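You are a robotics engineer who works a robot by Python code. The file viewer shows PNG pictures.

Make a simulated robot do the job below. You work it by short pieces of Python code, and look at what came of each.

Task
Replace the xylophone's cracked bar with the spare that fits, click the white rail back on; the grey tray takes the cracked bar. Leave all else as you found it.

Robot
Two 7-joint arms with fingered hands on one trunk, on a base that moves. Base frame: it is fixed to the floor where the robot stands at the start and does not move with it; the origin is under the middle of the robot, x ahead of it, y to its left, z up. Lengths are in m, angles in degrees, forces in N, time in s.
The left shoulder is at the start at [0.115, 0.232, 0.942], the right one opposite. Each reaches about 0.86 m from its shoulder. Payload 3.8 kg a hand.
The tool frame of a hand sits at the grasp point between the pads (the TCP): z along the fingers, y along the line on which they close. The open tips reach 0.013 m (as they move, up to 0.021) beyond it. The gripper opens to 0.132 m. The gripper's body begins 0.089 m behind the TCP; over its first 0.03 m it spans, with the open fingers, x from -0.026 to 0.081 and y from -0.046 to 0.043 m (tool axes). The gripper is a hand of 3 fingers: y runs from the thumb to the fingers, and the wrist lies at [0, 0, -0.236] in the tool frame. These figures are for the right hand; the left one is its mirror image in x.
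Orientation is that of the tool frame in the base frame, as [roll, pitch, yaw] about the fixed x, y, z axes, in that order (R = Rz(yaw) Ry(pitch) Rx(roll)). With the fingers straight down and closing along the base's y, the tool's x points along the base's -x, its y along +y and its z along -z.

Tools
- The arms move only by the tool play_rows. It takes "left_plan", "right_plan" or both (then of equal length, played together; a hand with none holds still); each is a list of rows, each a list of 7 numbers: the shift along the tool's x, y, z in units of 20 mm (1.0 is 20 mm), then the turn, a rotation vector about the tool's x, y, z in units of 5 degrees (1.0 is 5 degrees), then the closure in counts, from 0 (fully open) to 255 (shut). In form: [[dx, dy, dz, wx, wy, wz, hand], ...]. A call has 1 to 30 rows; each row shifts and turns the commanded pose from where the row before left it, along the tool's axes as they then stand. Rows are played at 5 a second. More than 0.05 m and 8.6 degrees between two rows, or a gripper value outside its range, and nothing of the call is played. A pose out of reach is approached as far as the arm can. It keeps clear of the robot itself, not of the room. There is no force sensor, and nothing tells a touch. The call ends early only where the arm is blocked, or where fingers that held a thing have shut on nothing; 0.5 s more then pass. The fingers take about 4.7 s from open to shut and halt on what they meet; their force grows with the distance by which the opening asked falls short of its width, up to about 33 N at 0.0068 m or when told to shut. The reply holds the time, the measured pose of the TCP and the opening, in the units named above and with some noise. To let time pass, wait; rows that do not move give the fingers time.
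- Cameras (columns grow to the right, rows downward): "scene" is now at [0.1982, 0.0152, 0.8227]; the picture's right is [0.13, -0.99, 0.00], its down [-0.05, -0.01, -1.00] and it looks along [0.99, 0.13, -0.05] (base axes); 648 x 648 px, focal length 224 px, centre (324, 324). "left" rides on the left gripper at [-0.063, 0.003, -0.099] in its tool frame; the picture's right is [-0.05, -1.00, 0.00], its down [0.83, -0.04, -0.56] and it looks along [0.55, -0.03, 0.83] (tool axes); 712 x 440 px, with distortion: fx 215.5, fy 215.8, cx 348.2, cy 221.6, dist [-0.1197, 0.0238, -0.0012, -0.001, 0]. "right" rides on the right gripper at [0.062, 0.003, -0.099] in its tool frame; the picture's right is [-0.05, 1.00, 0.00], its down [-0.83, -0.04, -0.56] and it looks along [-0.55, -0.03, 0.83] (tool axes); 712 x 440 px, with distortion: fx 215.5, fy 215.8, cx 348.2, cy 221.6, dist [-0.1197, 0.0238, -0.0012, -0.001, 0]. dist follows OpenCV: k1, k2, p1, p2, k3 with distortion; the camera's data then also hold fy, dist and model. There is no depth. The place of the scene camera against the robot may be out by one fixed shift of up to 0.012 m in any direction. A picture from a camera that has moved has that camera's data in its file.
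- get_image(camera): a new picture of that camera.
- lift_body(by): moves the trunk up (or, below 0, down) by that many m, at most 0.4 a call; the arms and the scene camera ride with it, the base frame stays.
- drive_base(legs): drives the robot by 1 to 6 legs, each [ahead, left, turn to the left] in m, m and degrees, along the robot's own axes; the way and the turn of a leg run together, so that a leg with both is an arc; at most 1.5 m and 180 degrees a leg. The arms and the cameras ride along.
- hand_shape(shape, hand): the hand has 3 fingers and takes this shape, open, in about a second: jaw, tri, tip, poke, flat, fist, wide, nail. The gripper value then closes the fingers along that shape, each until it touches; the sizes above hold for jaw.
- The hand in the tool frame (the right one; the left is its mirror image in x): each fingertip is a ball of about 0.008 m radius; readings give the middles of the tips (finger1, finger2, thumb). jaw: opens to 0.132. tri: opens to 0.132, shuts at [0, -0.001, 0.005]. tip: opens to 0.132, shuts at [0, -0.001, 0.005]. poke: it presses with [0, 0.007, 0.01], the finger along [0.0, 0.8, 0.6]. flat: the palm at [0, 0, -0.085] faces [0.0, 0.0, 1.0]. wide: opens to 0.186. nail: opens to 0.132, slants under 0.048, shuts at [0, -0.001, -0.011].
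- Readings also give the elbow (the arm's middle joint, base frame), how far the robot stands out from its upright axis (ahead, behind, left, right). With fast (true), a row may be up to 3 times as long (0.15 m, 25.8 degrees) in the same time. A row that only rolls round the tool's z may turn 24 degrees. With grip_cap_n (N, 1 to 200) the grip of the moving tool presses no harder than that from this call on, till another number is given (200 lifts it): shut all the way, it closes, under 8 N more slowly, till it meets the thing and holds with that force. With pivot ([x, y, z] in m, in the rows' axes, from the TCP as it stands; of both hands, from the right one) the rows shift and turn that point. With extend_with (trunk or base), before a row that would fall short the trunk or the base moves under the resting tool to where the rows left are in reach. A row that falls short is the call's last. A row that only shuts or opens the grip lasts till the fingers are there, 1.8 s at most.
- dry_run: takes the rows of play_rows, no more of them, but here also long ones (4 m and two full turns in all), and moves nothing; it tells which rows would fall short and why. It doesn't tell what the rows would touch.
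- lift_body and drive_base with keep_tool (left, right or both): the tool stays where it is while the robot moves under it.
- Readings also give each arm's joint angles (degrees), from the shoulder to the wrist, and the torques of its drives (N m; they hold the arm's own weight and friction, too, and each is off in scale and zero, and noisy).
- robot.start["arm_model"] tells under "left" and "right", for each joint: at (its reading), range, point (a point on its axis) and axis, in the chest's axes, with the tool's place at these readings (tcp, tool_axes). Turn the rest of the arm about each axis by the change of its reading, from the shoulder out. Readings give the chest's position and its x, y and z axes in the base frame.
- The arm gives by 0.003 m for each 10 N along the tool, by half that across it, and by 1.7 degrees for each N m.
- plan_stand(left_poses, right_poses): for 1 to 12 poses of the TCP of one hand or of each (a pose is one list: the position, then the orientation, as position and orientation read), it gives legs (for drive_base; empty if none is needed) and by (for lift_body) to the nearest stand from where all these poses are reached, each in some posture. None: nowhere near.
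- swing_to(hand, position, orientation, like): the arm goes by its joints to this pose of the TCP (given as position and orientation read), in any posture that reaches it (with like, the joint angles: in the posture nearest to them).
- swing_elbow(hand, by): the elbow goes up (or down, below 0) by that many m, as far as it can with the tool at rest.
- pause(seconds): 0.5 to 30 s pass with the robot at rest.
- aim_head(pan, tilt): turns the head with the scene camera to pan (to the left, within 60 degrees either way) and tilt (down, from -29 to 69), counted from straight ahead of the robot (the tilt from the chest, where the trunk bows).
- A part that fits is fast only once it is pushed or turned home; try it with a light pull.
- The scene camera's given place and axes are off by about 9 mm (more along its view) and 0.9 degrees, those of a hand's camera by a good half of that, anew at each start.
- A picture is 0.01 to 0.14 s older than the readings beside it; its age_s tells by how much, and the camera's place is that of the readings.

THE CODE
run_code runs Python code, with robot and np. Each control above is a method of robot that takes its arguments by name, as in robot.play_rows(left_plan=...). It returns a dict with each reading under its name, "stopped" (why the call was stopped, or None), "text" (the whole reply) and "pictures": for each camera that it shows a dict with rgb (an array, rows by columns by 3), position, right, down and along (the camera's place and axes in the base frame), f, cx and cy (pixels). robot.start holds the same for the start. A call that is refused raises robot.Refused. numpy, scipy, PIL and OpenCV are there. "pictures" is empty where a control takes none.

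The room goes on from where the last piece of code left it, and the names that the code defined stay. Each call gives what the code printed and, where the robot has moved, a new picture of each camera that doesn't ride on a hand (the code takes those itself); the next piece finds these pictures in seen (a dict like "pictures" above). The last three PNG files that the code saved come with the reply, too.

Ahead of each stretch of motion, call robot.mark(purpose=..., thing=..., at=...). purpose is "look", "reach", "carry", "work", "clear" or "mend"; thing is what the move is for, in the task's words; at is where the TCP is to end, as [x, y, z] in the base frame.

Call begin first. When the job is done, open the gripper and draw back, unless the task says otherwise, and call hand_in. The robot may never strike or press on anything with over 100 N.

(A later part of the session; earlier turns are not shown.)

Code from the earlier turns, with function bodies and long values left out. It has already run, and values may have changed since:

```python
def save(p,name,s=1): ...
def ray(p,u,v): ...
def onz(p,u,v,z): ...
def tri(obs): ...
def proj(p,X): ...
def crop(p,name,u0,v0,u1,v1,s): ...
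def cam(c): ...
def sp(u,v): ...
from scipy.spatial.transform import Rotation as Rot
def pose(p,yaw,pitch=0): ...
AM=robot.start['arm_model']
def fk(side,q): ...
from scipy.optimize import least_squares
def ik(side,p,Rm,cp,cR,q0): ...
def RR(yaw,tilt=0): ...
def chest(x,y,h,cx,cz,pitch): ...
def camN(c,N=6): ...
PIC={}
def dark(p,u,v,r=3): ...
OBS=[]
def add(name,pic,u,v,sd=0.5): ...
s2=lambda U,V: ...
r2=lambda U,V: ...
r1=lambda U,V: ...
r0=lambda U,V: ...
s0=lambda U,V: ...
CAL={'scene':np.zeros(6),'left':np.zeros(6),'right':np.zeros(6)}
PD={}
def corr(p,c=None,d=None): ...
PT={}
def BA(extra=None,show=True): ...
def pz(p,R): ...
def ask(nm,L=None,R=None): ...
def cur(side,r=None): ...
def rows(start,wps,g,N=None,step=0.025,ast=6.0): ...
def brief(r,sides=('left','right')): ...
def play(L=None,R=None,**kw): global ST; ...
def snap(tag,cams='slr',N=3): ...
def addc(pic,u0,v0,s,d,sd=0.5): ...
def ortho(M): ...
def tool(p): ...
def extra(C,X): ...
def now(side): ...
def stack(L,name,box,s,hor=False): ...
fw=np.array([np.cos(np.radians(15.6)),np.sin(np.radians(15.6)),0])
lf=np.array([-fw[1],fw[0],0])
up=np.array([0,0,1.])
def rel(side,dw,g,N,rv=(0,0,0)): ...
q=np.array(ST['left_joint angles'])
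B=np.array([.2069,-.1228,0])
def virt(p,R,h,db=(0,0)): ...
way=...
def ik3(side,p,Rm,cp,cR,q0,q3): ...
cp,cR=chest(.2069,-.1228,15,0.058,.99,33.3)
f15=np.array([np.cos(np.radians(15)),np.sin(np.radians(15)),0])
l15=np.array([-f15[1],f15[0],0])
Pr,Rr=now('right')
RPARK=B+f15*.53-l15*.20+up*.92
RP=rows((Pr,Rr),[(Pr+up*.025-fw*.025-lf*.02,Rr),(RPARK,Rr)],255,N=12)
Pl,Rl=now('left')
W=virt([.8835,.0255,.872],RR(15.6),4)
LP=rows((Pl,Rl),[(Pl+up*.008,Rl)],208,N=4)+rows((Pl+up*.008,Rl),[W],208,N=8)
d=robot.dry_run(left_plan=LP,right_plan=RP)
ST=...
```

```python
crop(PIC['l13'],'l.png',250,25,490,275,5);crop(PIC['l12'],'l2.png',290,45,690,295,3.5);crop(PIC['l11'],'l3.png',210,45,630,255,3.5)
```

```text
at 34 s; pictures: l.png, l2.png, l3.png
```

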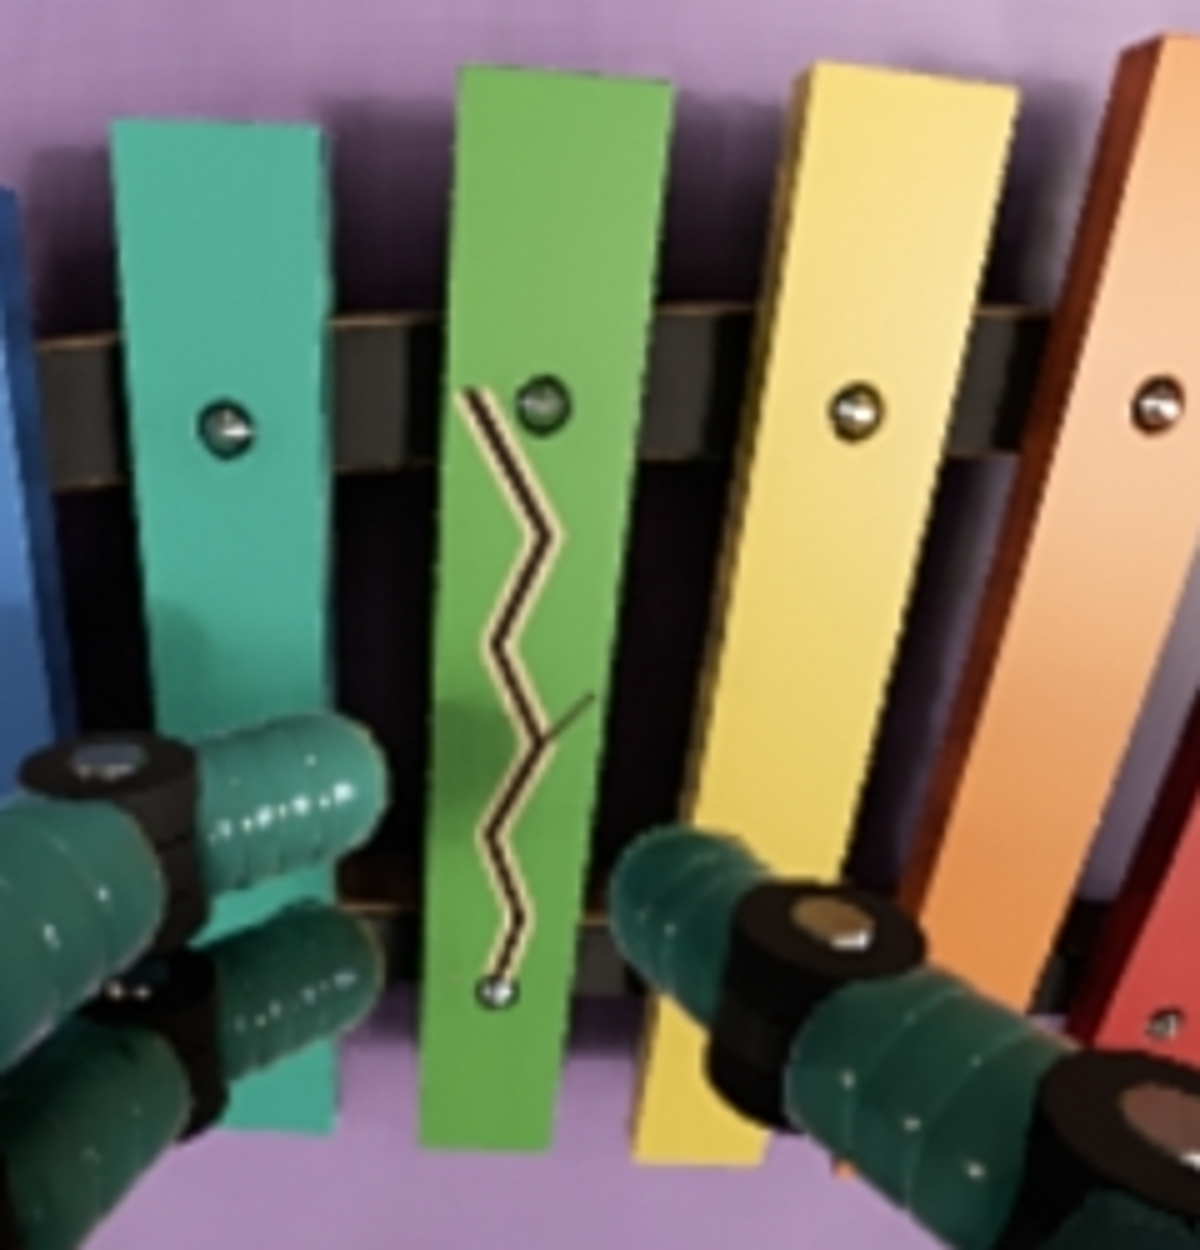

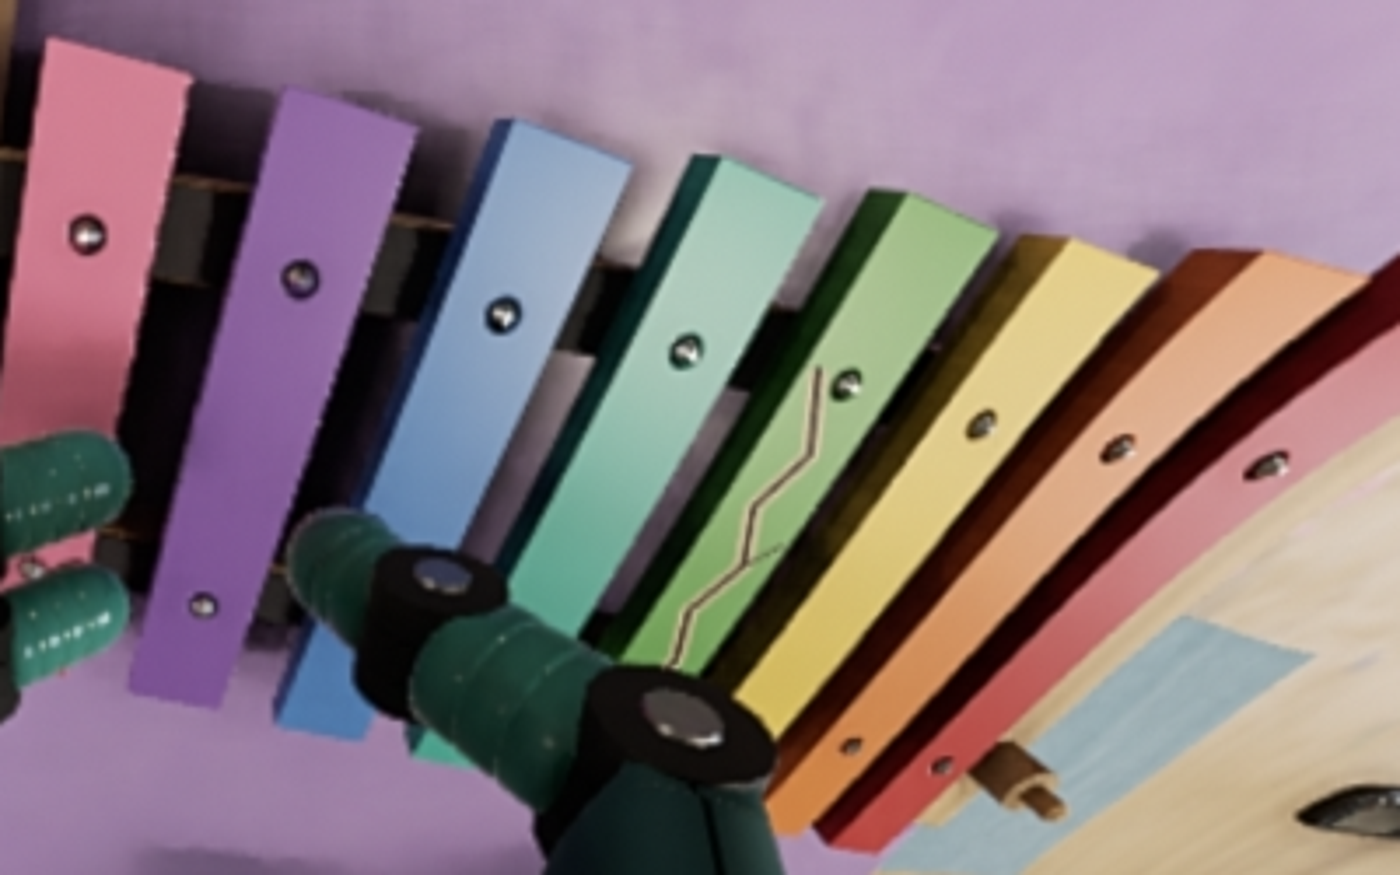

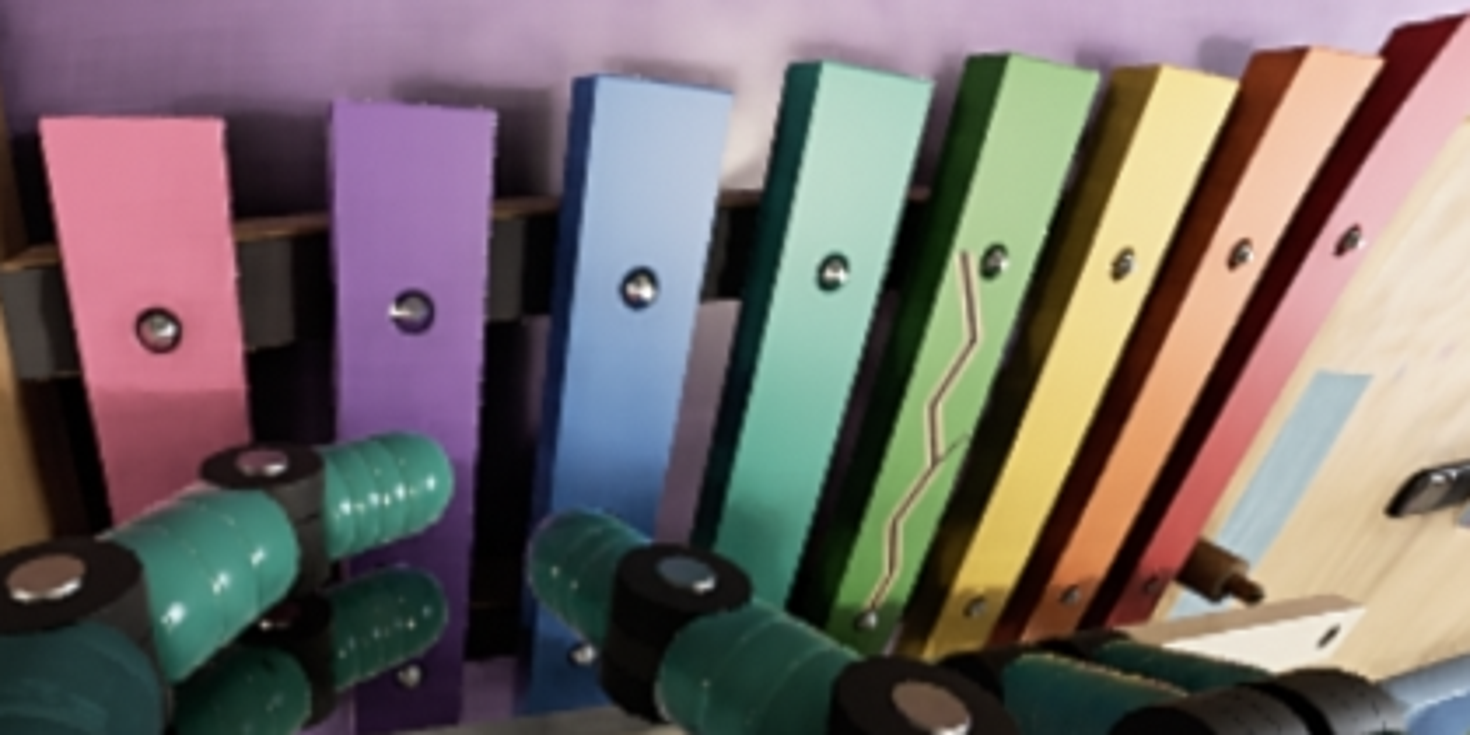

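```python
def addn(pic,u0,v0,s,d,sd=0.4): addc(pic,u0,v0,s,{k+'_':v for k,v in d.items()},sd)
addn('l13',250,25,5,{'pinT':(226,430),'pinG':(544,405),'pinY':(857,411),'pinO':(1158,405),'nG':(496,991),'nO':(1163,1025),'gFL':(459,66),'gFR':(674,83),'gNL':(419,1148),'gNR':(551,1152),'tFL':(110,121),'tFR':(320,126),'tNR':(333,1134),'yFL':(814,61),'yFR':(1020,88),'yNL':(635,1163),'yNR':(762,1165),'ck':(538,744),'ck2':(548,538)})
addn('l13',0,0,2,{'pinP':(263,253),'pinV':(363,247),'pinB':(471,233),'pinR':(1075,210),'nP':(335,427),'nR':(965,460),'bFL':(417,123),'pFL':(182,153),'dTL':(232,438),'dTR':(1056,482)},0.6)
addn('l12',290,45,3.5,{'pinP':(87,234),'pinV':(300,278),'pinB':(503,314),'pinT':(686,351),'pinG':(847,384),'pinY':(982,424),'pinO':(1117,448),'pinR':(1265,466),'nV':(203,605),'nO':(851,746),'nR':(941,765),'gFL':(907,192),'gFR':(999,233),'tFL':(720,155),'tFR':(823,199),'yFL':(1070,238),'yFR':(1160,271),'bFL':(513,118),'bFR':(633,163),'pFL':(48,37),'ck':(747,564),'ck2':(813,455),'dTR':(1058,811)})
addn('l11',210,45,3.5,{'pinP':(158,330),'pinV':(412,311),'pinB':(639,288),'pinT':(833,272),'pinG':(994,261),'pinY':(1122,264),'pinO':(1240,254),'pinR':(1349,240),'nV':(409,673),'nG':(868,618),'nO':(1070,594),'nR':(1152,584),'gFL':(1010,53),'gFR':(1100,72),'tFL':(822,61),'tFR':(934,82),'yFL':(1161,65),'yFR':(1239,80),'bFL':(597,74),'bFR':(733,92),'pFL':(40,117),'ck':(936,460),'ck2':(975,340),'dTR':(1257,595)})
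addn('s13',200,270,6,{'gNL':(629,501),'gNR':(714,501),'gFL':(637,430),'gFR':(698,430),'tNR':(577,501),'yNL':(763,501),'yNR':(846,501),'nG':(671,476),'nV':(293,478),'nP':(164,478),'nO':(912,477),'nR':(1033,477),'dTR':(1152,430),'dTL':(37,431)},0.7)
addn('s11',245,290,6,{'gNL':(741,392),'gNR':(827,393),'nG':(770,368),'nO':(1034,374),'nR':(1171,377),'nP':(279,353),'dTR':(1305,333),'dTL':(168,313)},0.7)
addn('r11',0,0,2,{'pinT':(940,291),'pinG':(929,393),'gFL':(1020,363),'gFR':(1003,417),'gNL':(612,374),'tFL':(1037,257),'tFR':(1019,323),'tNR':(609,334)},0.6)
add('clock','s13',386.5,190,1)
TIPS=[('r4',[.012,.0283,.0048],270+908/7,160+183/7),('r4',[-.012,.0283,.0048],270+888/7,160+428/7),('r4',[0,-.0297,.0044],270+220/7,160+335/7),
('l13',[-.012,.020,.0052],250+320/5,25+782/5),('l13',[.012,.020,.0052],250+320/5,25+966/5),('l13',[0,-.0202,.0044],250+676/5,25+893/5)]
TIPX=[('s13','l13',[0,.020,.0052],200+605/6,270+328/6),('s13','l13',[0,-.0202,.0044],200+718/6,270+329/6)]
def extra(C,X):
    R=[]
    for k,x,u,v in TIPS:
        p=PIC[k];P,M=tool(p);R+=list((proj(corr(p,C[p['cam']]),P+M@np.array(x))[0]-[u,v])/1.5)
    for k,k2,x,u,v in TIPX:
        p=PIC[k];P,M=tool(PIC[k2]);R+=list((proj(corr(p,C[p['cam']]),P+M@np.array(x))[0]-[u,v])/.7)
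    return np.array(R)
import inspect
def BA(extra=None,show=True):
    names=sorted({o[0] for o in OBS if sum(q[0]==o[0] for q in OBS)>1});pics=sorted({o[1] for o in OBS});cs=list(CAL)
    X0=[PT[k] if k in PT else tri([(corr(PIC[o[1]]),o[2],o[3]) for o in OBS if o[0]==k])[0] for k in names]
    G={p:[o for o in OBS if o[1]==p and o[0] in names] for p in pics}
    GI={p:([names.index(o[0]) for o in g],np.array([o[2:4] for o in g]),np.array([o[4] for o in g])[:,None]) for p,g in G.items() if g}
    pr=np.r_[[.008]*3,[.009]*3,[.003]*3,[.005]*3,[.003]*3,[.005]*3];pp=np.tile(np.r_[[.0007]*3,[.001]*3],len(pics));k0=18+6*len(pics)
    def f(x,det=False):
        X=x[k0:].reshape(-1,3);R=[];Dd={}
        for i,p in enumerate(pics):
            if p not in GI: continue
            j=cs.index(PIC[p]['cam']);q=corr(PIC[p],x[6*j:6*j+6],x[18+6*i:24+6*i]);ii,uv,sd=GI[p]
            e=(proj(q,X[ii])-uv)/sd;R.append(e.ravel());Dd[p]=e*sd
        if det: return Dd
        if extra: R.append(extra({c:x[6*j:6*j+6] for j,c in enumerate(cs)},dict(zip(names,X))))
        return np.concatenate(R+[x[:18]/pr,x[18:k0]/pp])
    s=least_squares(f,np.r_[np.concatenate([CAL[c] for c in cs]),np.zeros(6*len(pics)),np.ravel(X0)],loss='soft_l1',f_scale=2,x_scale=0.001,max_nfev=15)
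    C=np.sqrt(np.diag(np.linalg.pinv(s.jac.T@s.jac)))
    for j,c in enumerate(cs):
        CAL[c]=s.x[6*j:6*j+6];print(c,CAL[c],C[6*j:6*j+6])
    for i,p in enumerate(pics): PD[p]=s.x[18+6*i:24+6*i]
    for i,k in enumerate(names):
        PT[k]=s.x[k0+3*i:k0+3*i+3]
        if show and (k.endswith('_') or k[0] in 'hdf'): print(k,PT[k],C[k0+3*i:k0+3*i+3])
    for p,e in f(s.x,True).items():
        print(p,round(float(np.sqrt((e**2).mean())),2),PD[p][:3],[(o[0],np.round(x,1)) for o,x in zip(G[p],e) if np.abs(x).max()>2.5*o[4]])
BA(extra);print(extra(CAL,None))
print('pins',np.linalg.norm(PT['pinG_']-PT['nG_']),[np.linalg.norm(PT['h%d'%i]-PT['h%d'%(i+1)]) for i in (0,2,4)])
GC=np.mean([PT[k+'_'] for k in ('gFL','gFR','gNL','gNR')],0);dG=PT['gFL_']+PT['gFR_']-PT['gNL_']-PT['gNR_'];print(GC,np.degrees(np.arctan2(dG[1],dG[0])),np.linalg.norm(dG)/2,np.linalg.norm(PT['gFL_']-PT['gFR_']),(PT['tFR_']-PT['gFL_'])@lf,(PT['gFR_']-PT['yFL_'])@lf)
print(tool(corr(PIC['l13'],np.zeros(6),PD['l13'])))
```

```text
scene [ 0.0078 -0.0124  0.0049  0.0056  0.0024 -0.0077] [0.0014 0.0014 0.0011 0.0025 0.0026 0.0021]
left [-0.0013  0.0057  0.0017  0.0067  0.0012 -0.0025] [0.0005 0.0005 0.0009 0.0019 0.0018 0.0015]
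right [ 0.0005  0.0033 -0.0012  0.0008 -0.009  -0.0056] [0.0006 0.0005 0.0009 0.0016 0.0015 0.0017]
bFL_ [0.9246 0.1352 0.8187] [0.0006 0.0006 0.001 ]
bFR_ [0.9313 0.1112 0.8189] [0.0012 0.0022 0.0042]
ck2_ [0.9126 0.0321 0.8207] [0.0006 0.0006 0.001 ]
ck_ [0.885  0.0234 0.8211] [0.0006 0.0007 0.001 ]
dTL_ [0.7877 0.2097 0.834 ] [0.0009 0.0009 0.0011]
dTR_ [ 0.8838 -0.141   0.8344] [0.0007 0.0011 0.001 ]
dowL [0.785  0.2081 0.8344] [0.0007 0.0009 0.0012]
dowR [ 0.883  -0.1424  0.835 ] [0.0009 0.001  0.0011]
footL [0.7494 0.2088 0.7823] [0.0022 0.0016 0.0016]
footL2 [0.7569 0.1871 0.7822] [0.0023 0.0015 0.0017]
footR [ 0.8544 -0.1625  0.7819] [0.0028 0.0011 0.0018]
gFL_ [0.9594 0.0601 0.8197] [0.0007 0.0006 0.0009]
gFR_ [0.9662 0.0363 0.8199] [0.0007 0.0006 0.0009]
gNL_ [0.8021 0.0165 0.8193] [0.0008 0.0007 0.001 ]
gNR_ [ 0.8086 -0.0078  0.8189] [0.001  0.0007 0.0011]
h0 [0.4646 0.5145 0.7964] [0.0009 0.0009 0.0013]
h1 [0.492  0.4453 0.7966] [0.0008 0.0008 0.0013]
h2 [0.4077 0.5081 0.7965] [0.0009 0.001  0.0014]
h3 [0.4466 0.4109 0.7963] [0.0008 0.0008 0.0013]
h4 [0.3593 0.4814 0.7964] [0.0009 0.001  0.0014]
h5 [0.3931 0.3967 0.7971] [0.0009 0.0011 0.0017]
hNL [0.82   0.0542 0.8565] [0.0021 0.0011 0.0016]
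hNR [0.8337 0.0073 0.8565] [0.0022 0.001  0.0016]
nG_ [0.8414 0.0146 0.8208] [0.0007 0.0007 0.001 ]
nO_ [ 0.8617 -0.0677  0.8193] [0.0007 0.0015 0.0011]
nP_ [0.7976 0.1714 0.8201] [0.0009 0.0009 0.0011]
nR_ [ 0.8732 -0.1035  0.8207] [0.0007 0.001  0.001 ]
nV_ [0.8079 0.133  0.8201] [0.001  0.0008 0.0015]
pFL_ [0.8937 0.2122 0.8182] [0.0006 0.0008 0.0011]
pinB_ [0.8965 0.1147 0.8193] [0.0006 0.0006 0.001 ]
pinG_ [0.9279 0.0383 0.82  ] [0.0006 0.0006 0.0009]
pinO_ [ 0.9574 -0.0376  0.8208] [0.0007 0.0009 0.001 ]
pinP_ [0.8679 0.1922 0.8187] [0.0007 0.0007 0.0011]
pinR_ [ 0.9737 -0.0749  0.8211] [0.0008 0.0013 0.0011]
pinT_ [0.912  0.0764 0.8198] [0.0006 0.0006 0.0009]
pinV_ [0.8811 0.1531 0.819 ] [0.0006 0.0006 0.0011]
pinY_ [ 0.9413 -0.      0.8203] [0.0007 0.0007 0.001 ]
tFL_ [0.9419 0.0976 0.8192] [0.0006 0.0006 0.0009]
tFR_ [0.9486 0.0738 0.8196] [0.0007 0.0006 0.0009]
tNR_ [0.7993 0.0325 0.8188] [0.0008 0.0006 0.0011]
yFL_ [0.9739 0.022  0.82  ] [0.0007 0.0007 0.001 ]
yFR_ [ 0.9809 -0.0019  0.82  ] [0.0007 0.0007 0.001 ]
yNL_ [ 0.8114 -0.0238  0.8193] [0.0012 0.0009 0.0014]
yNR_ [ 0.8186 -0.0478  0.819 ] [0.0011 0.001  0.0014]
l0 0.08 [-0.0005  0.0003 -0.0001] []
l1 0.51 [-0.0002  0.      0.0003] []
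l11 0.2 [ 0.0011 -0.0001 -0.0004] []
l12 0.2 [-0.0006  0.0001  0.0002] []
l13 5.09 [-0.0002 -0.0006  0.0002] [('nO_', array([-38.7,  -0.8]))]
l2 0.2 [ 0.0001  0.0001 -0.0001] []
l4 0.25 [ 0.0001 -0.      0.    ] []
r0 0.44 [-0.0002  0.0003 -0.    ] []
r1 0.31 [-0.0002 -0.0004  0.0002] []
r11 0.29 [-0.0004  0.0002 -0.0001] []
r2 0.27 [ 0.0004  0.0003 -0.0003] []
r4 0.19 [ 0.0002 -0.0003  0.0007] []
s0 0.21 [ 0.     -0.0004  0.0001] []
s1 0.27 [-0.     -0.0002  0.0006] []
s11 0.56 [-0.0001 -0.0001 -0.    ] [('nO_', array([1.8, 0.7]))]
s13 0.48 [-0.      0.0002  0.    ] [('nO_', array([1.9, 0.5]))]
s2 0.28 [ 0.0001  0.0002 -0.0002] []
s4 0.26 [ 0.0002 -0.     -0.0003] []
[ 1.0824 -0.9468  0.8467  0.4804 -2.1389  0.572  -0.4816 -0.6465  0.3687
  0.4144  0.5127  0.8419  0.1069  0.7209 -0.3283  0.0138]
pins 0.08973901095800609 [np.float64(0.07440976890439652), np.float64(0.1047101164795768), np.float64(0.0911554812558191)]
[0.8841 0.0263 0.8194] 15.56280260975277 0.16349715695587147 0.024738104023432225 0.016126558690781684 0.015866392075649372
(array([0.8833, 0.0292, 0.8711]), array([[-0.9619, -0.2735, -0.002 ],
       [-0.2735,  0.9619, -0.0025],
       [ 0.0026, -0.0019, -1.    ]]))
at 34 s; pictures: none, as the robot has not moved
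```

```python
OBS[:]=[o for o in OBS if not(o[0]=='nO_' and o[1]=='l13')]
import io,contextlib
with contextlib.redirect_stdout(io.StringIO()): BA(extra)
GC=np.mean([PT[k+'_'] for k in ('gFL','gFR','gNL','gNR')],0);print(GC,CAL)
RG=RR(15.56)@Rot.from_euler('x',-4,degrees=True).as_matrix()
s0_=tool(corr(PIC['l13'],np.zeros(6),PD['l13']))
play(L=rows(s0_,[(np.r_[GC[:2],.834]-lf*.0005,RG)],208,N=6))
snap('14','sl');print(tool(PIC['l14']))
save(PIC['l14'],'l.png',2);crop(PIC['s14'],'s.png',262,305,362,375,14)
```

```text
[0.8842 0.0261 0.8192] {'scene': array([ 0.0078, -0.0126,  0.0052,  0.0052,  0.0023, -0.0078]), 'left': array([-0.0013,  0.0058,  0.0016,  0.0069,  0.0012, -0.0024]), 'right': array([ 0.0005,  0.0033, -0.0011,  0.0007, -0.0089, -0.0056])}
t 35.7 stopped None chest [0.2653, -0.1177, 0.9893]
left [0.8835, 0.0243, 0.8346] [176.0, 0.0, -164.5] 0.0234 [[-0.0117, 0.0203, 0.005], [0.0116, 0.0198, 0.0059], [0.0004, -0.0202, 0.0045]] 
  q [130.3, 32.0, -83.0, 37.4, -82.9, 96.6, -45.1] tau [19.84, 4.99, 3.25, -1.04, -0.19, 0.12, 0.01] elbow [0.6158, 0.1301, 1.044]
(array([0.8835, 0.0236, 0.8342]), array([[-0.964 , -0.2655, -0.0159],
       [-0.266 ,  0.9617,  0.0656],
       [-0.0021,  0.0674, -0.9977]]))
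at 36 s; pictures: scene, l.png, s.png
```

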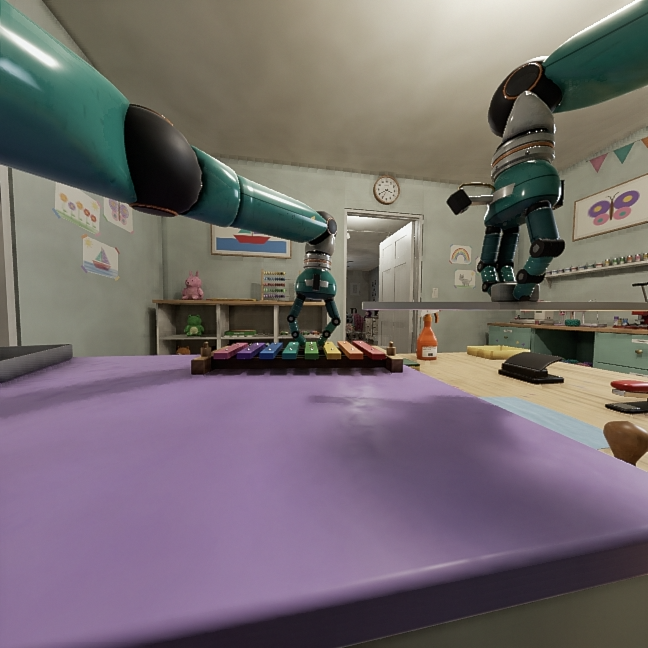

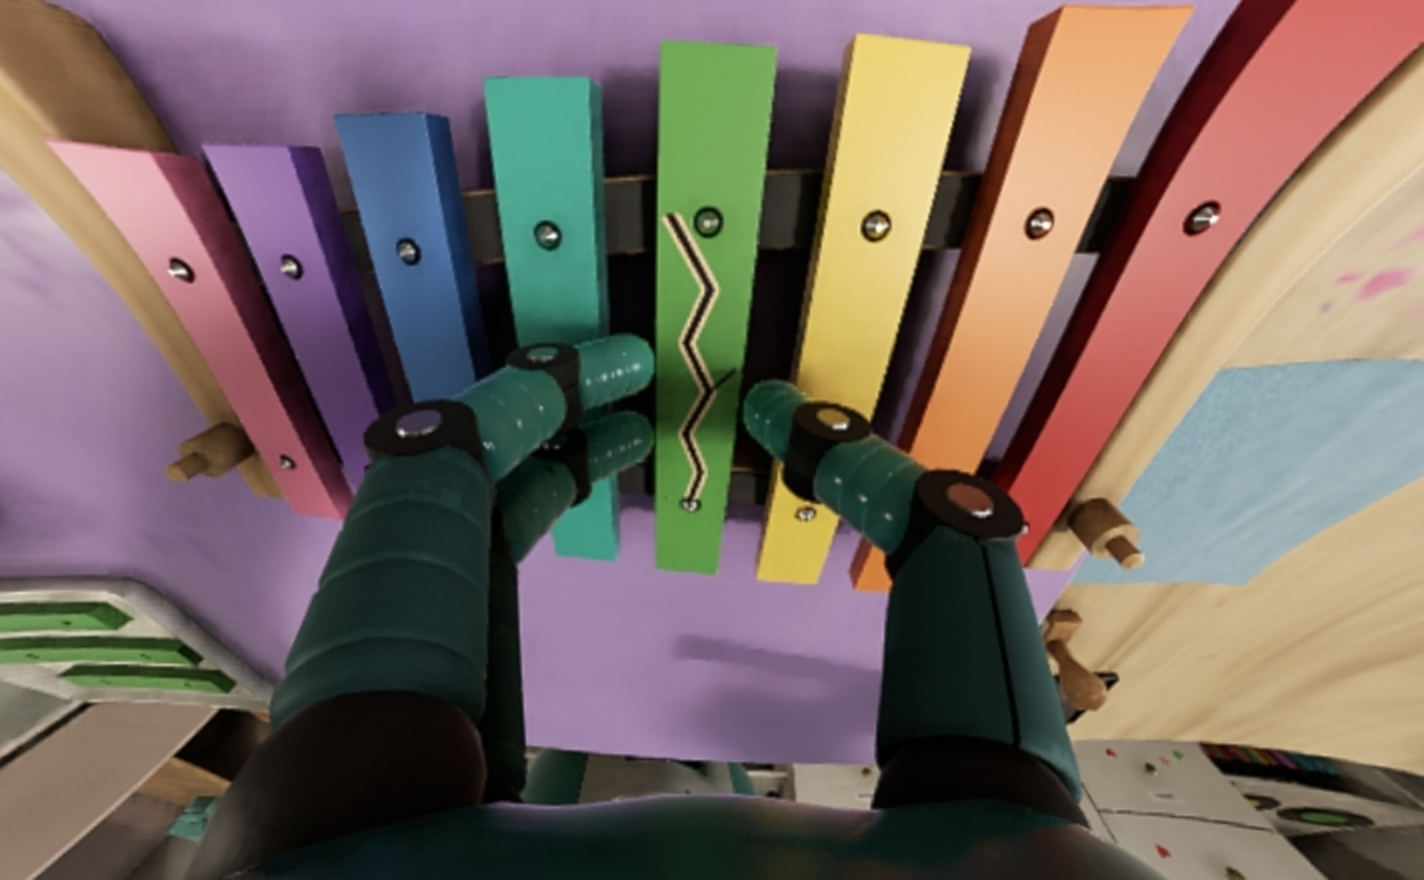

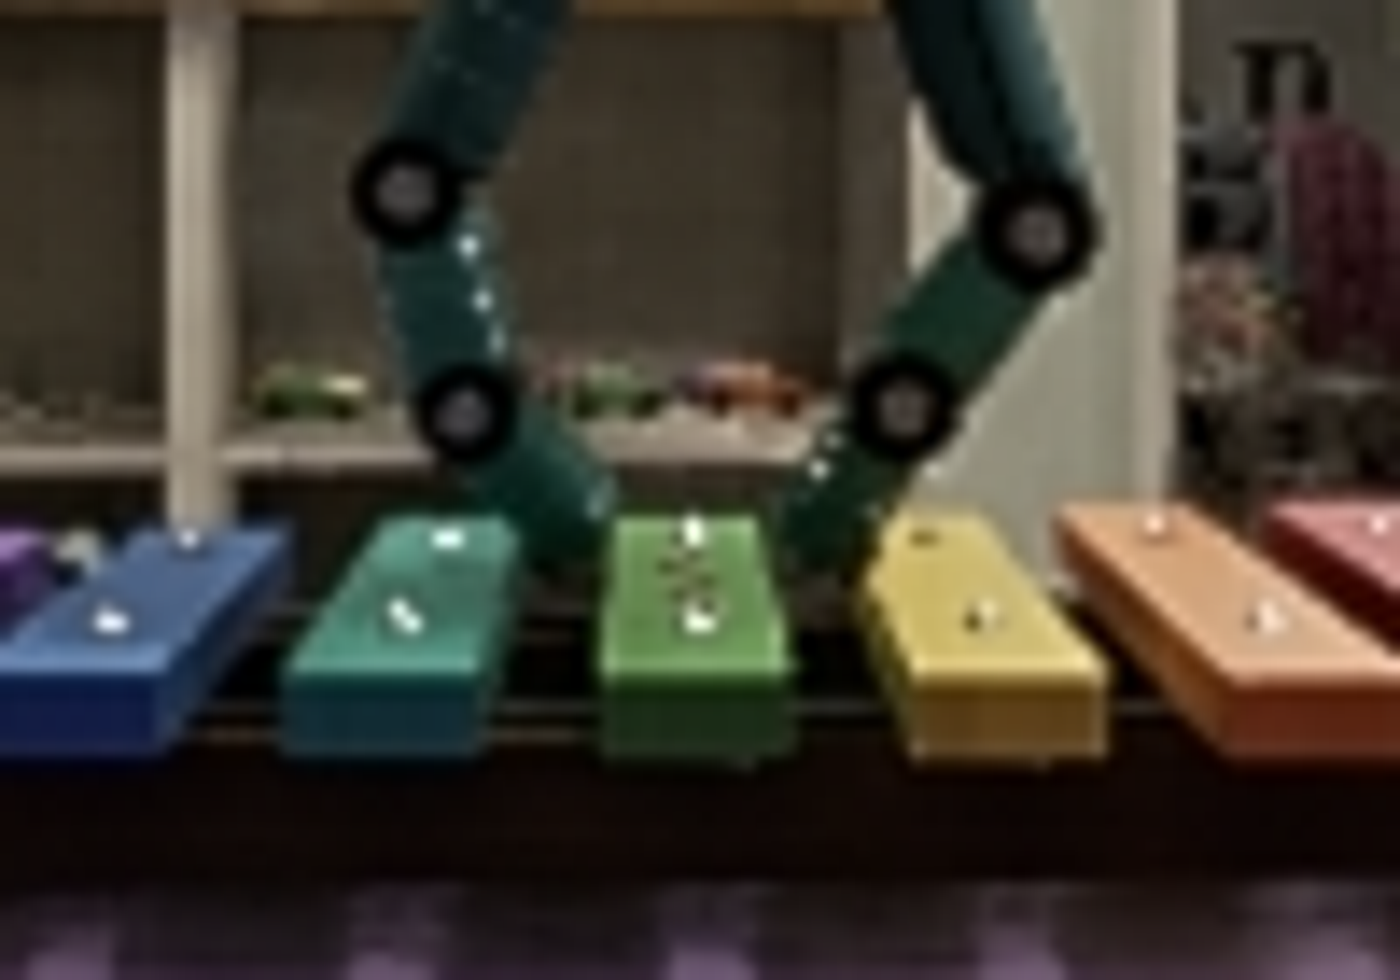

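```python
play(L=rel('left',-up*.0105+lf*.0008,208,4))
snap('15','sl');print(tool(PIC['l15'])[0])
save(PIC['l15'],'l.png',2);crop(PIC['s15'],'s.png',262,305,362,375,14)
```

```text
t 36.8 stopped None chest [0.2651, -0.1177, 0.9894]
left [0.8833, 0.0269, 0.8248] [176.2, 0.2, -164.4] 0.0234 [[-0.0117, 0.0203, 0.005], [0.012, 0.02, 0.0049], [-0.0003, -0.0207, 0.0041]] 
  q [129.4, 32.3, -83.1, 38.1, -83.1, 95.7, -44.8] tau [18.49, 4.73, 3.06, -0.68, -0.03, -0.03, 0.05] elbow [0.614, 0.1329, 1.0431]
[0.8846 0.0288 0.8254]
at 37 s; pictures: scene, l.png, s.png
```

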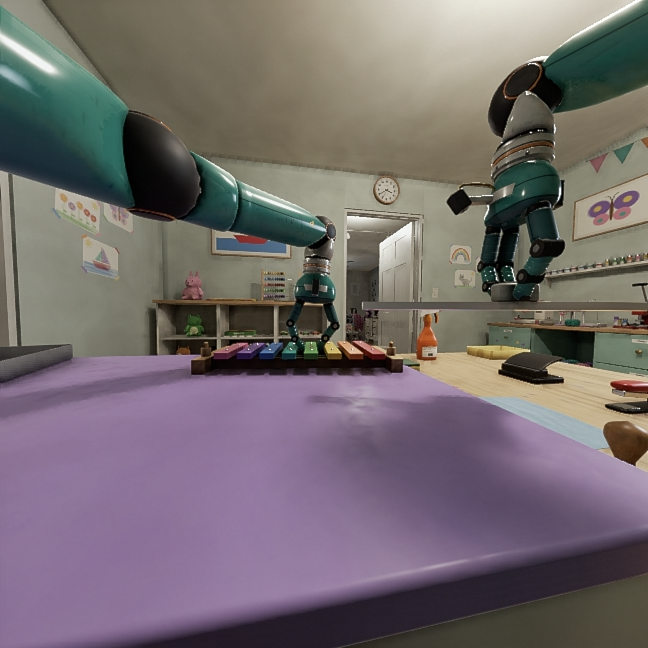

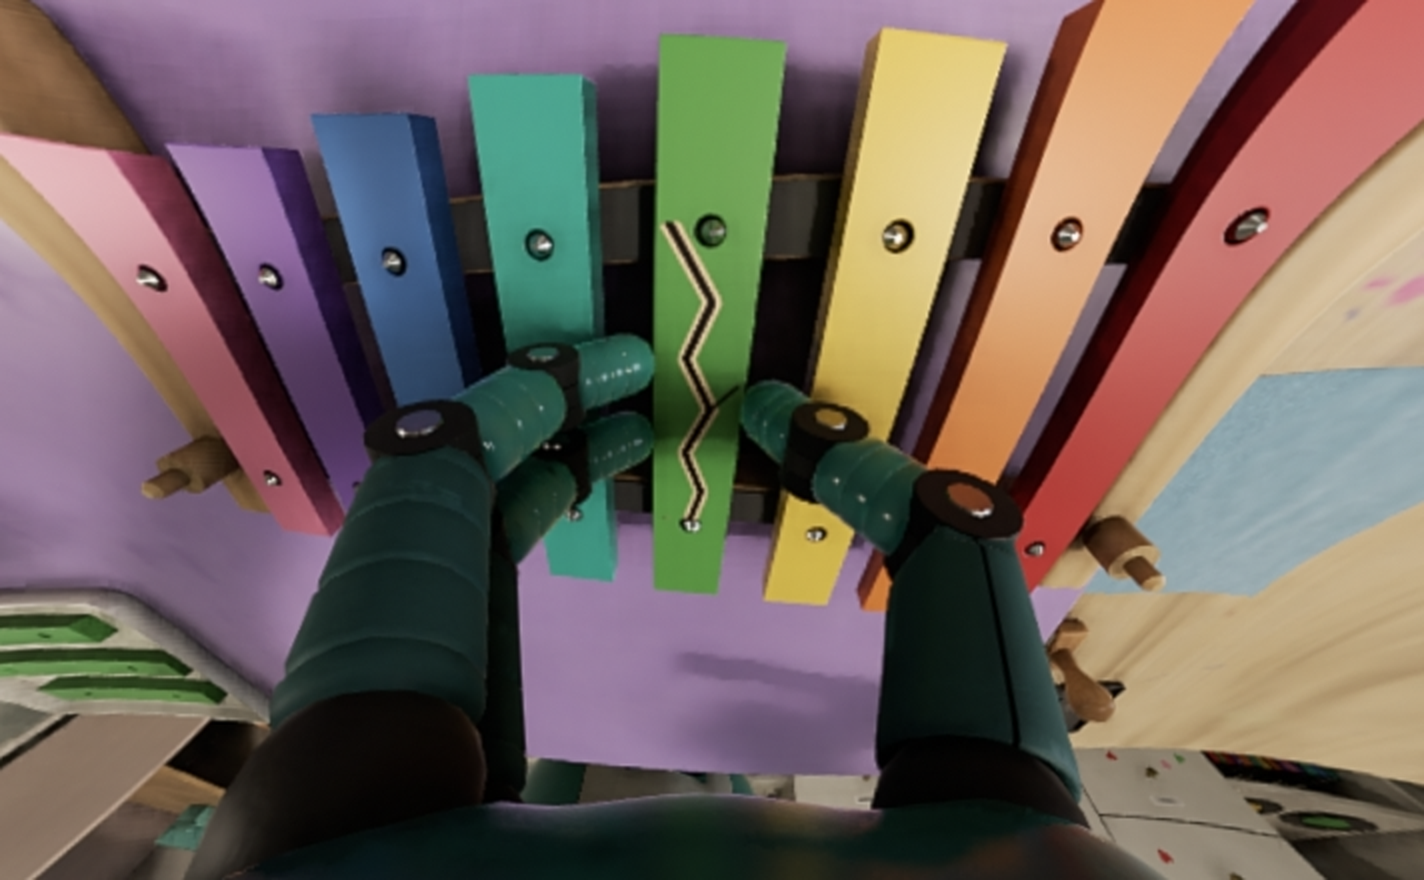

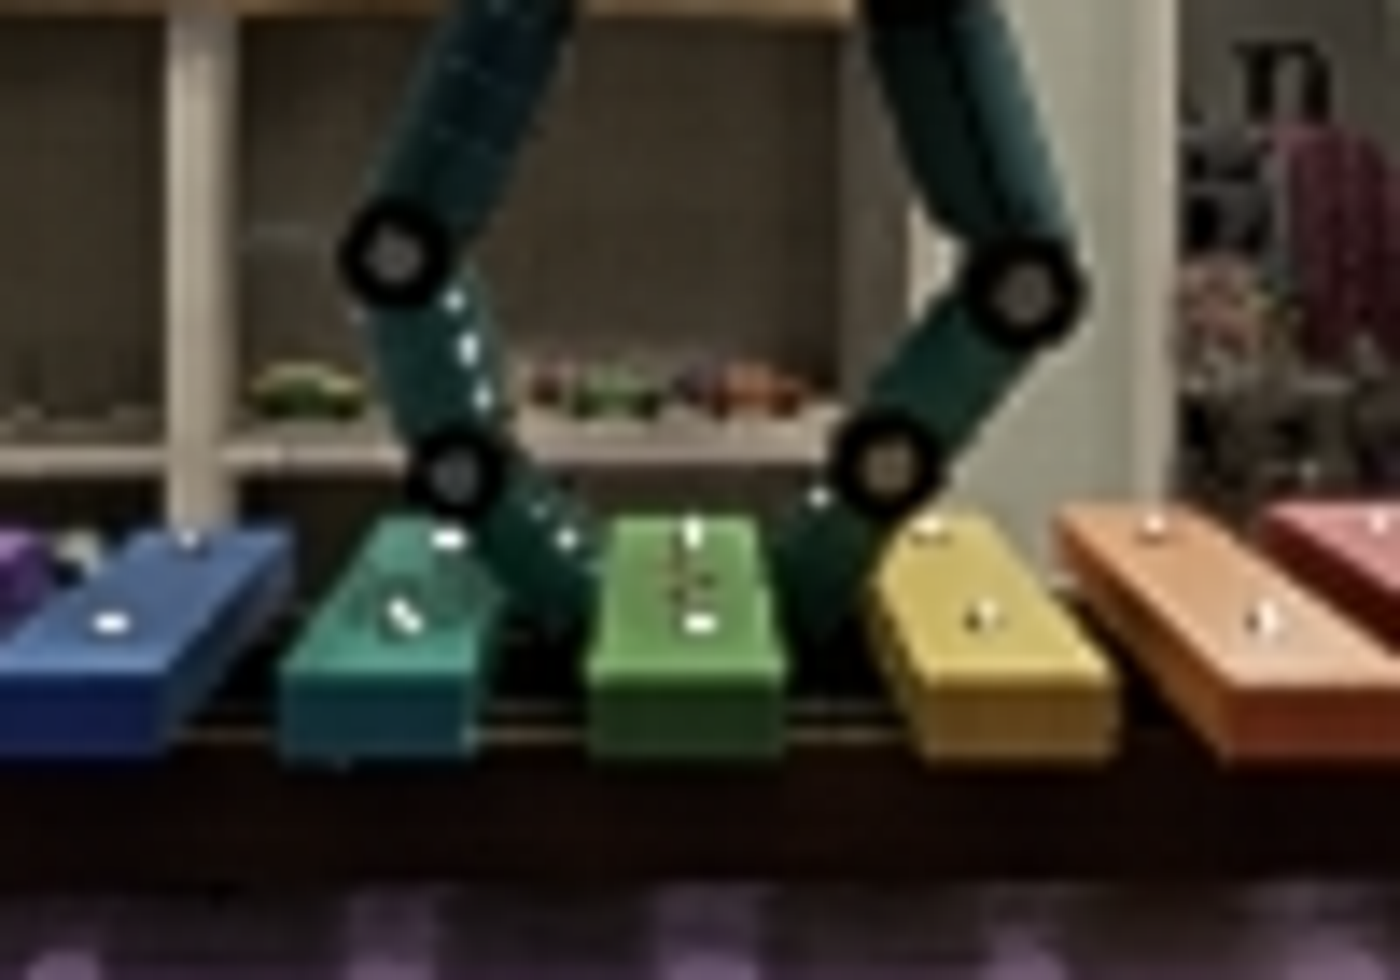

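```python
play(L=rel('left',-up*.002,208,1)+[[0,0,0,0,0,0,255]]*3,grip_cap_n=14)
snap('16','sl')
robot.mark(purpose='carry',thing='cracked bar',at=[.67,.59,.80])
play(L=rel('left',up*.010,255,4))
snap('17','sl')
stack(['l15','l16','l17'],'l.png',(240,0,460,320),2.3,True);stack(['s16','s17'],'s.png',(262,325,362,375),12)
```

```text
t 38.1 stopped None chest [0.2651, -0.1178, 0.9894]
left [0.8833, 0.0253, 0.8243] [176.2, 0.1, -164.4] 0.0223 [[-0.0127, 0.0177, 0.0051], [0.0119, 0.0184, 0.0056], [0.0005, -0.0178, 0.0028]] 
  q [129.3, 32.2, -83.1, 38.1, -83.2, 95.6, -44.8] tau [18.42, 4.08, 2.91, -0.58, -0.02, 0.04, 0.01] elbow [0.6145, 0.1307, 1.0394]
t 39.4 stopped None chest [0.2654, -0.1178, 0.9893]
left [0.8827, 0.025, 0.8322] [176.2, 0.1, -164.5] 0.0193 [[-0.0121, 0.0165, 0.0061], [0.0113, 0.0158, 0.0047], [0.0002, -0.0146, 0.002]] 
  q [130.1, 32.1, -83.0, 37.6, -83.0, 96.4, -45.0] tau [20.12, 5.96, 3.45, -0.76, -0.29, 0.28, 0.04] elbow [0.6167, 0.1317, 1.0432]
at 39 s; pictures: scene, l.png, s.png
```

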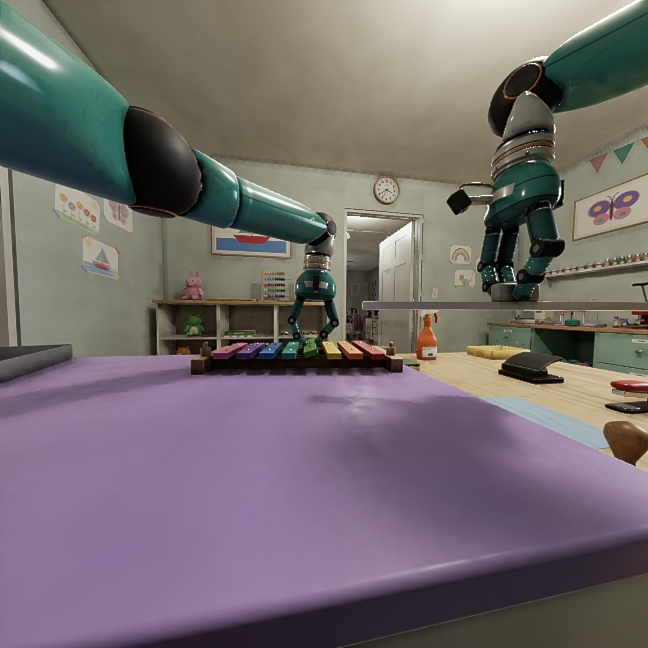

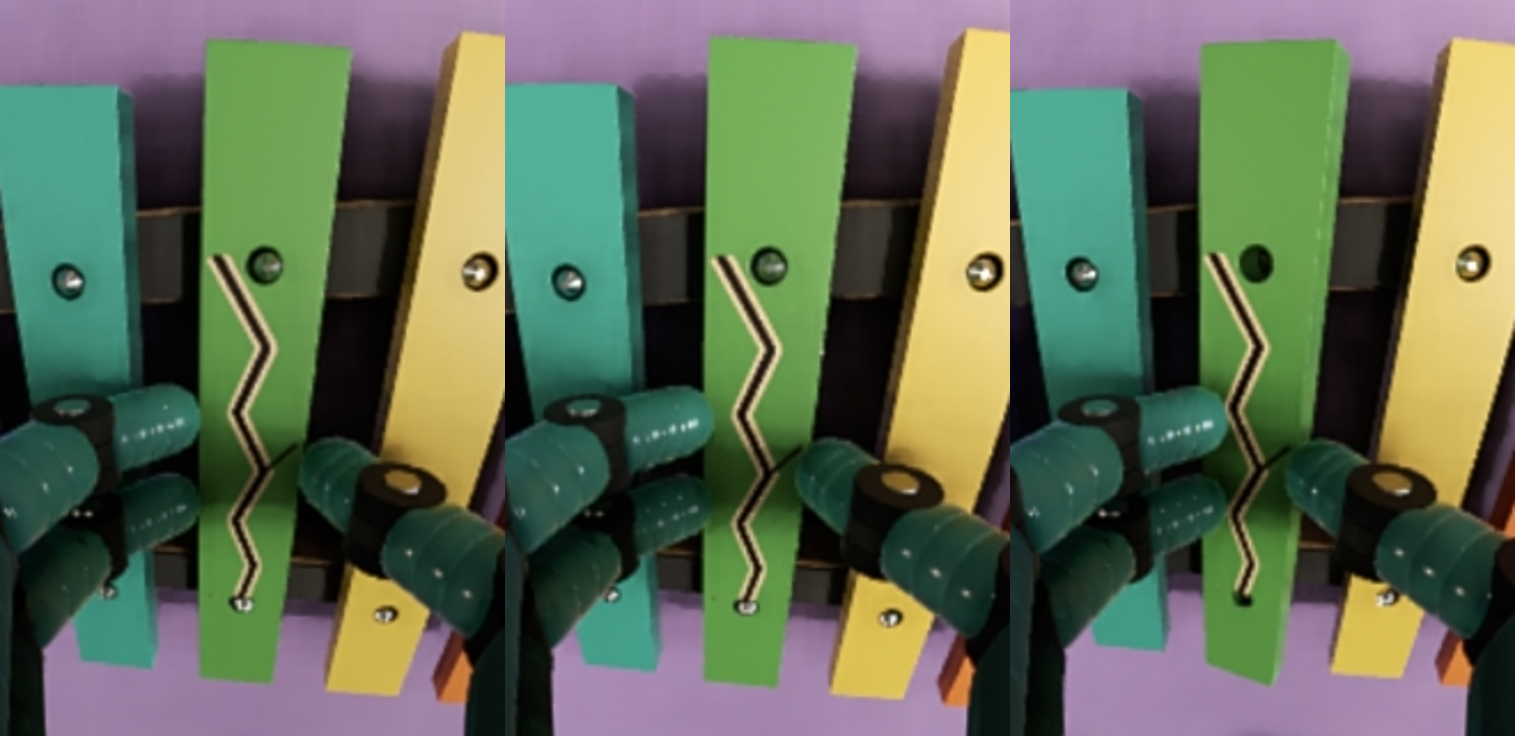

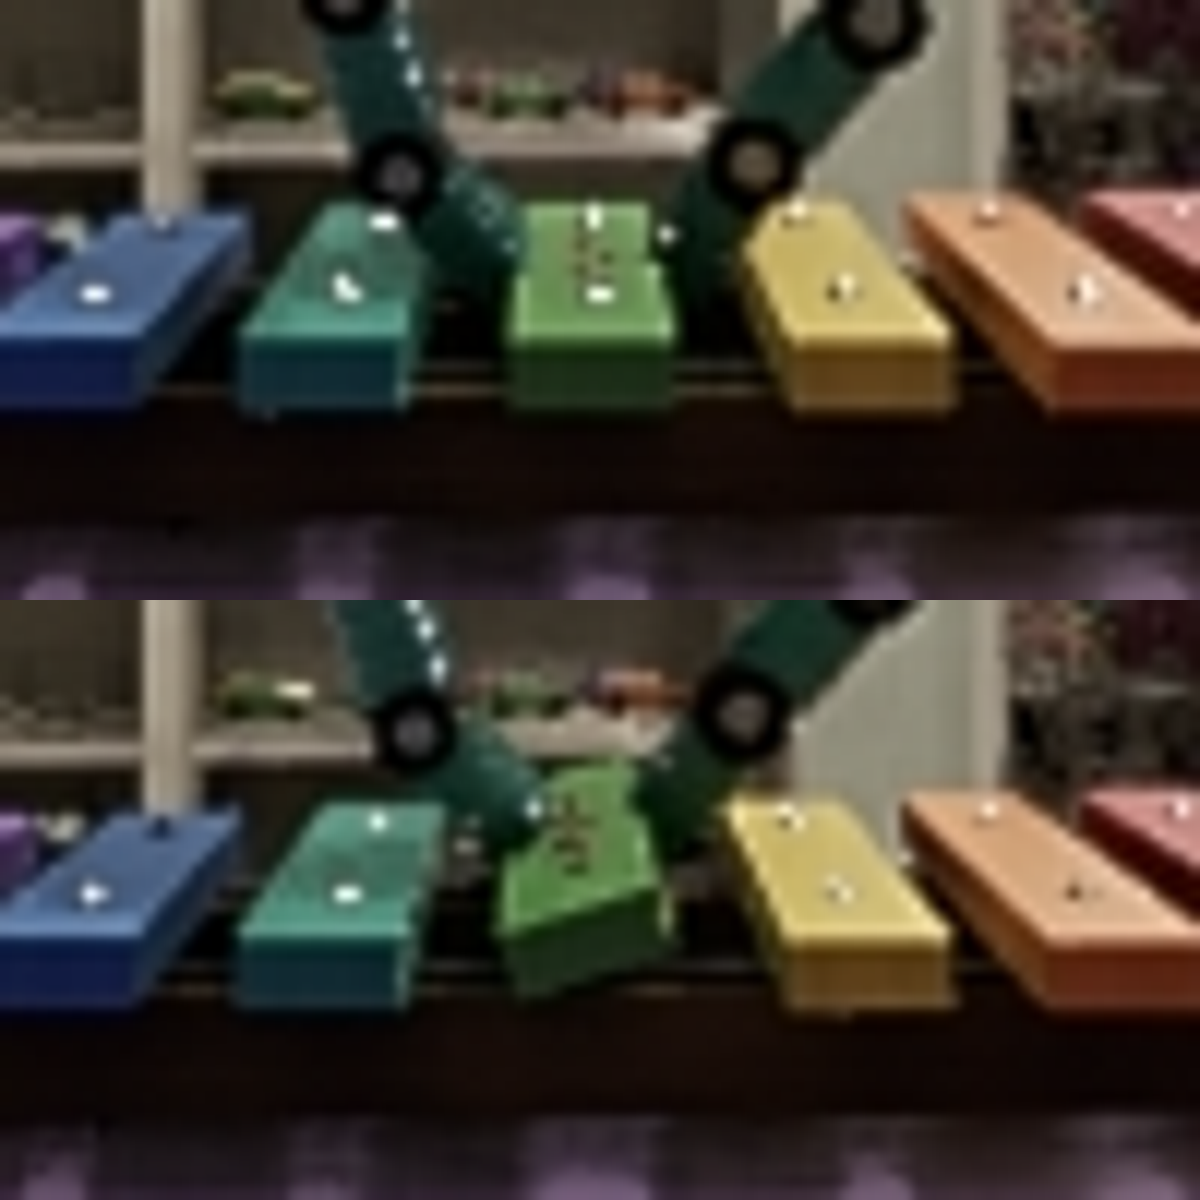

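```python
P,R=now('left')
play(L=rows((P,R),[(P+up*.005-lf*.0005,R@Rot.from_euler('x',-4,degrees=True).as_matrix())],255,N=4))
snap('18','sl')
stack(['l17','l18'],'l.png',(220,0,480,320),2.8,True);stack(['s17','s18'],'s.png',(262,320,362,370),12)
```

```text
t 40.8 stopped None chest [0.2653, -0.1178, 0.9894]
left [0.883, 0.0259, 0.8376] [172.1, -0.1, -164.2] 0.0186 [[-0.0121, 0.0165, 0.0061], [0.0113, 0.0158, 0.0047], [0.0, -0.0142, 0.0015]] 
  q [131.5, 27.5, -84.8, 30.5, -84.4, 99.4, -47.7] tau [19.97, 4.61, 2.99, -1.29, -0.13, 0.0, 0.0] elbow [0.6143, 0.1037, 1.0453]
at 41 s; pictures: scene, l.png, s.png
```

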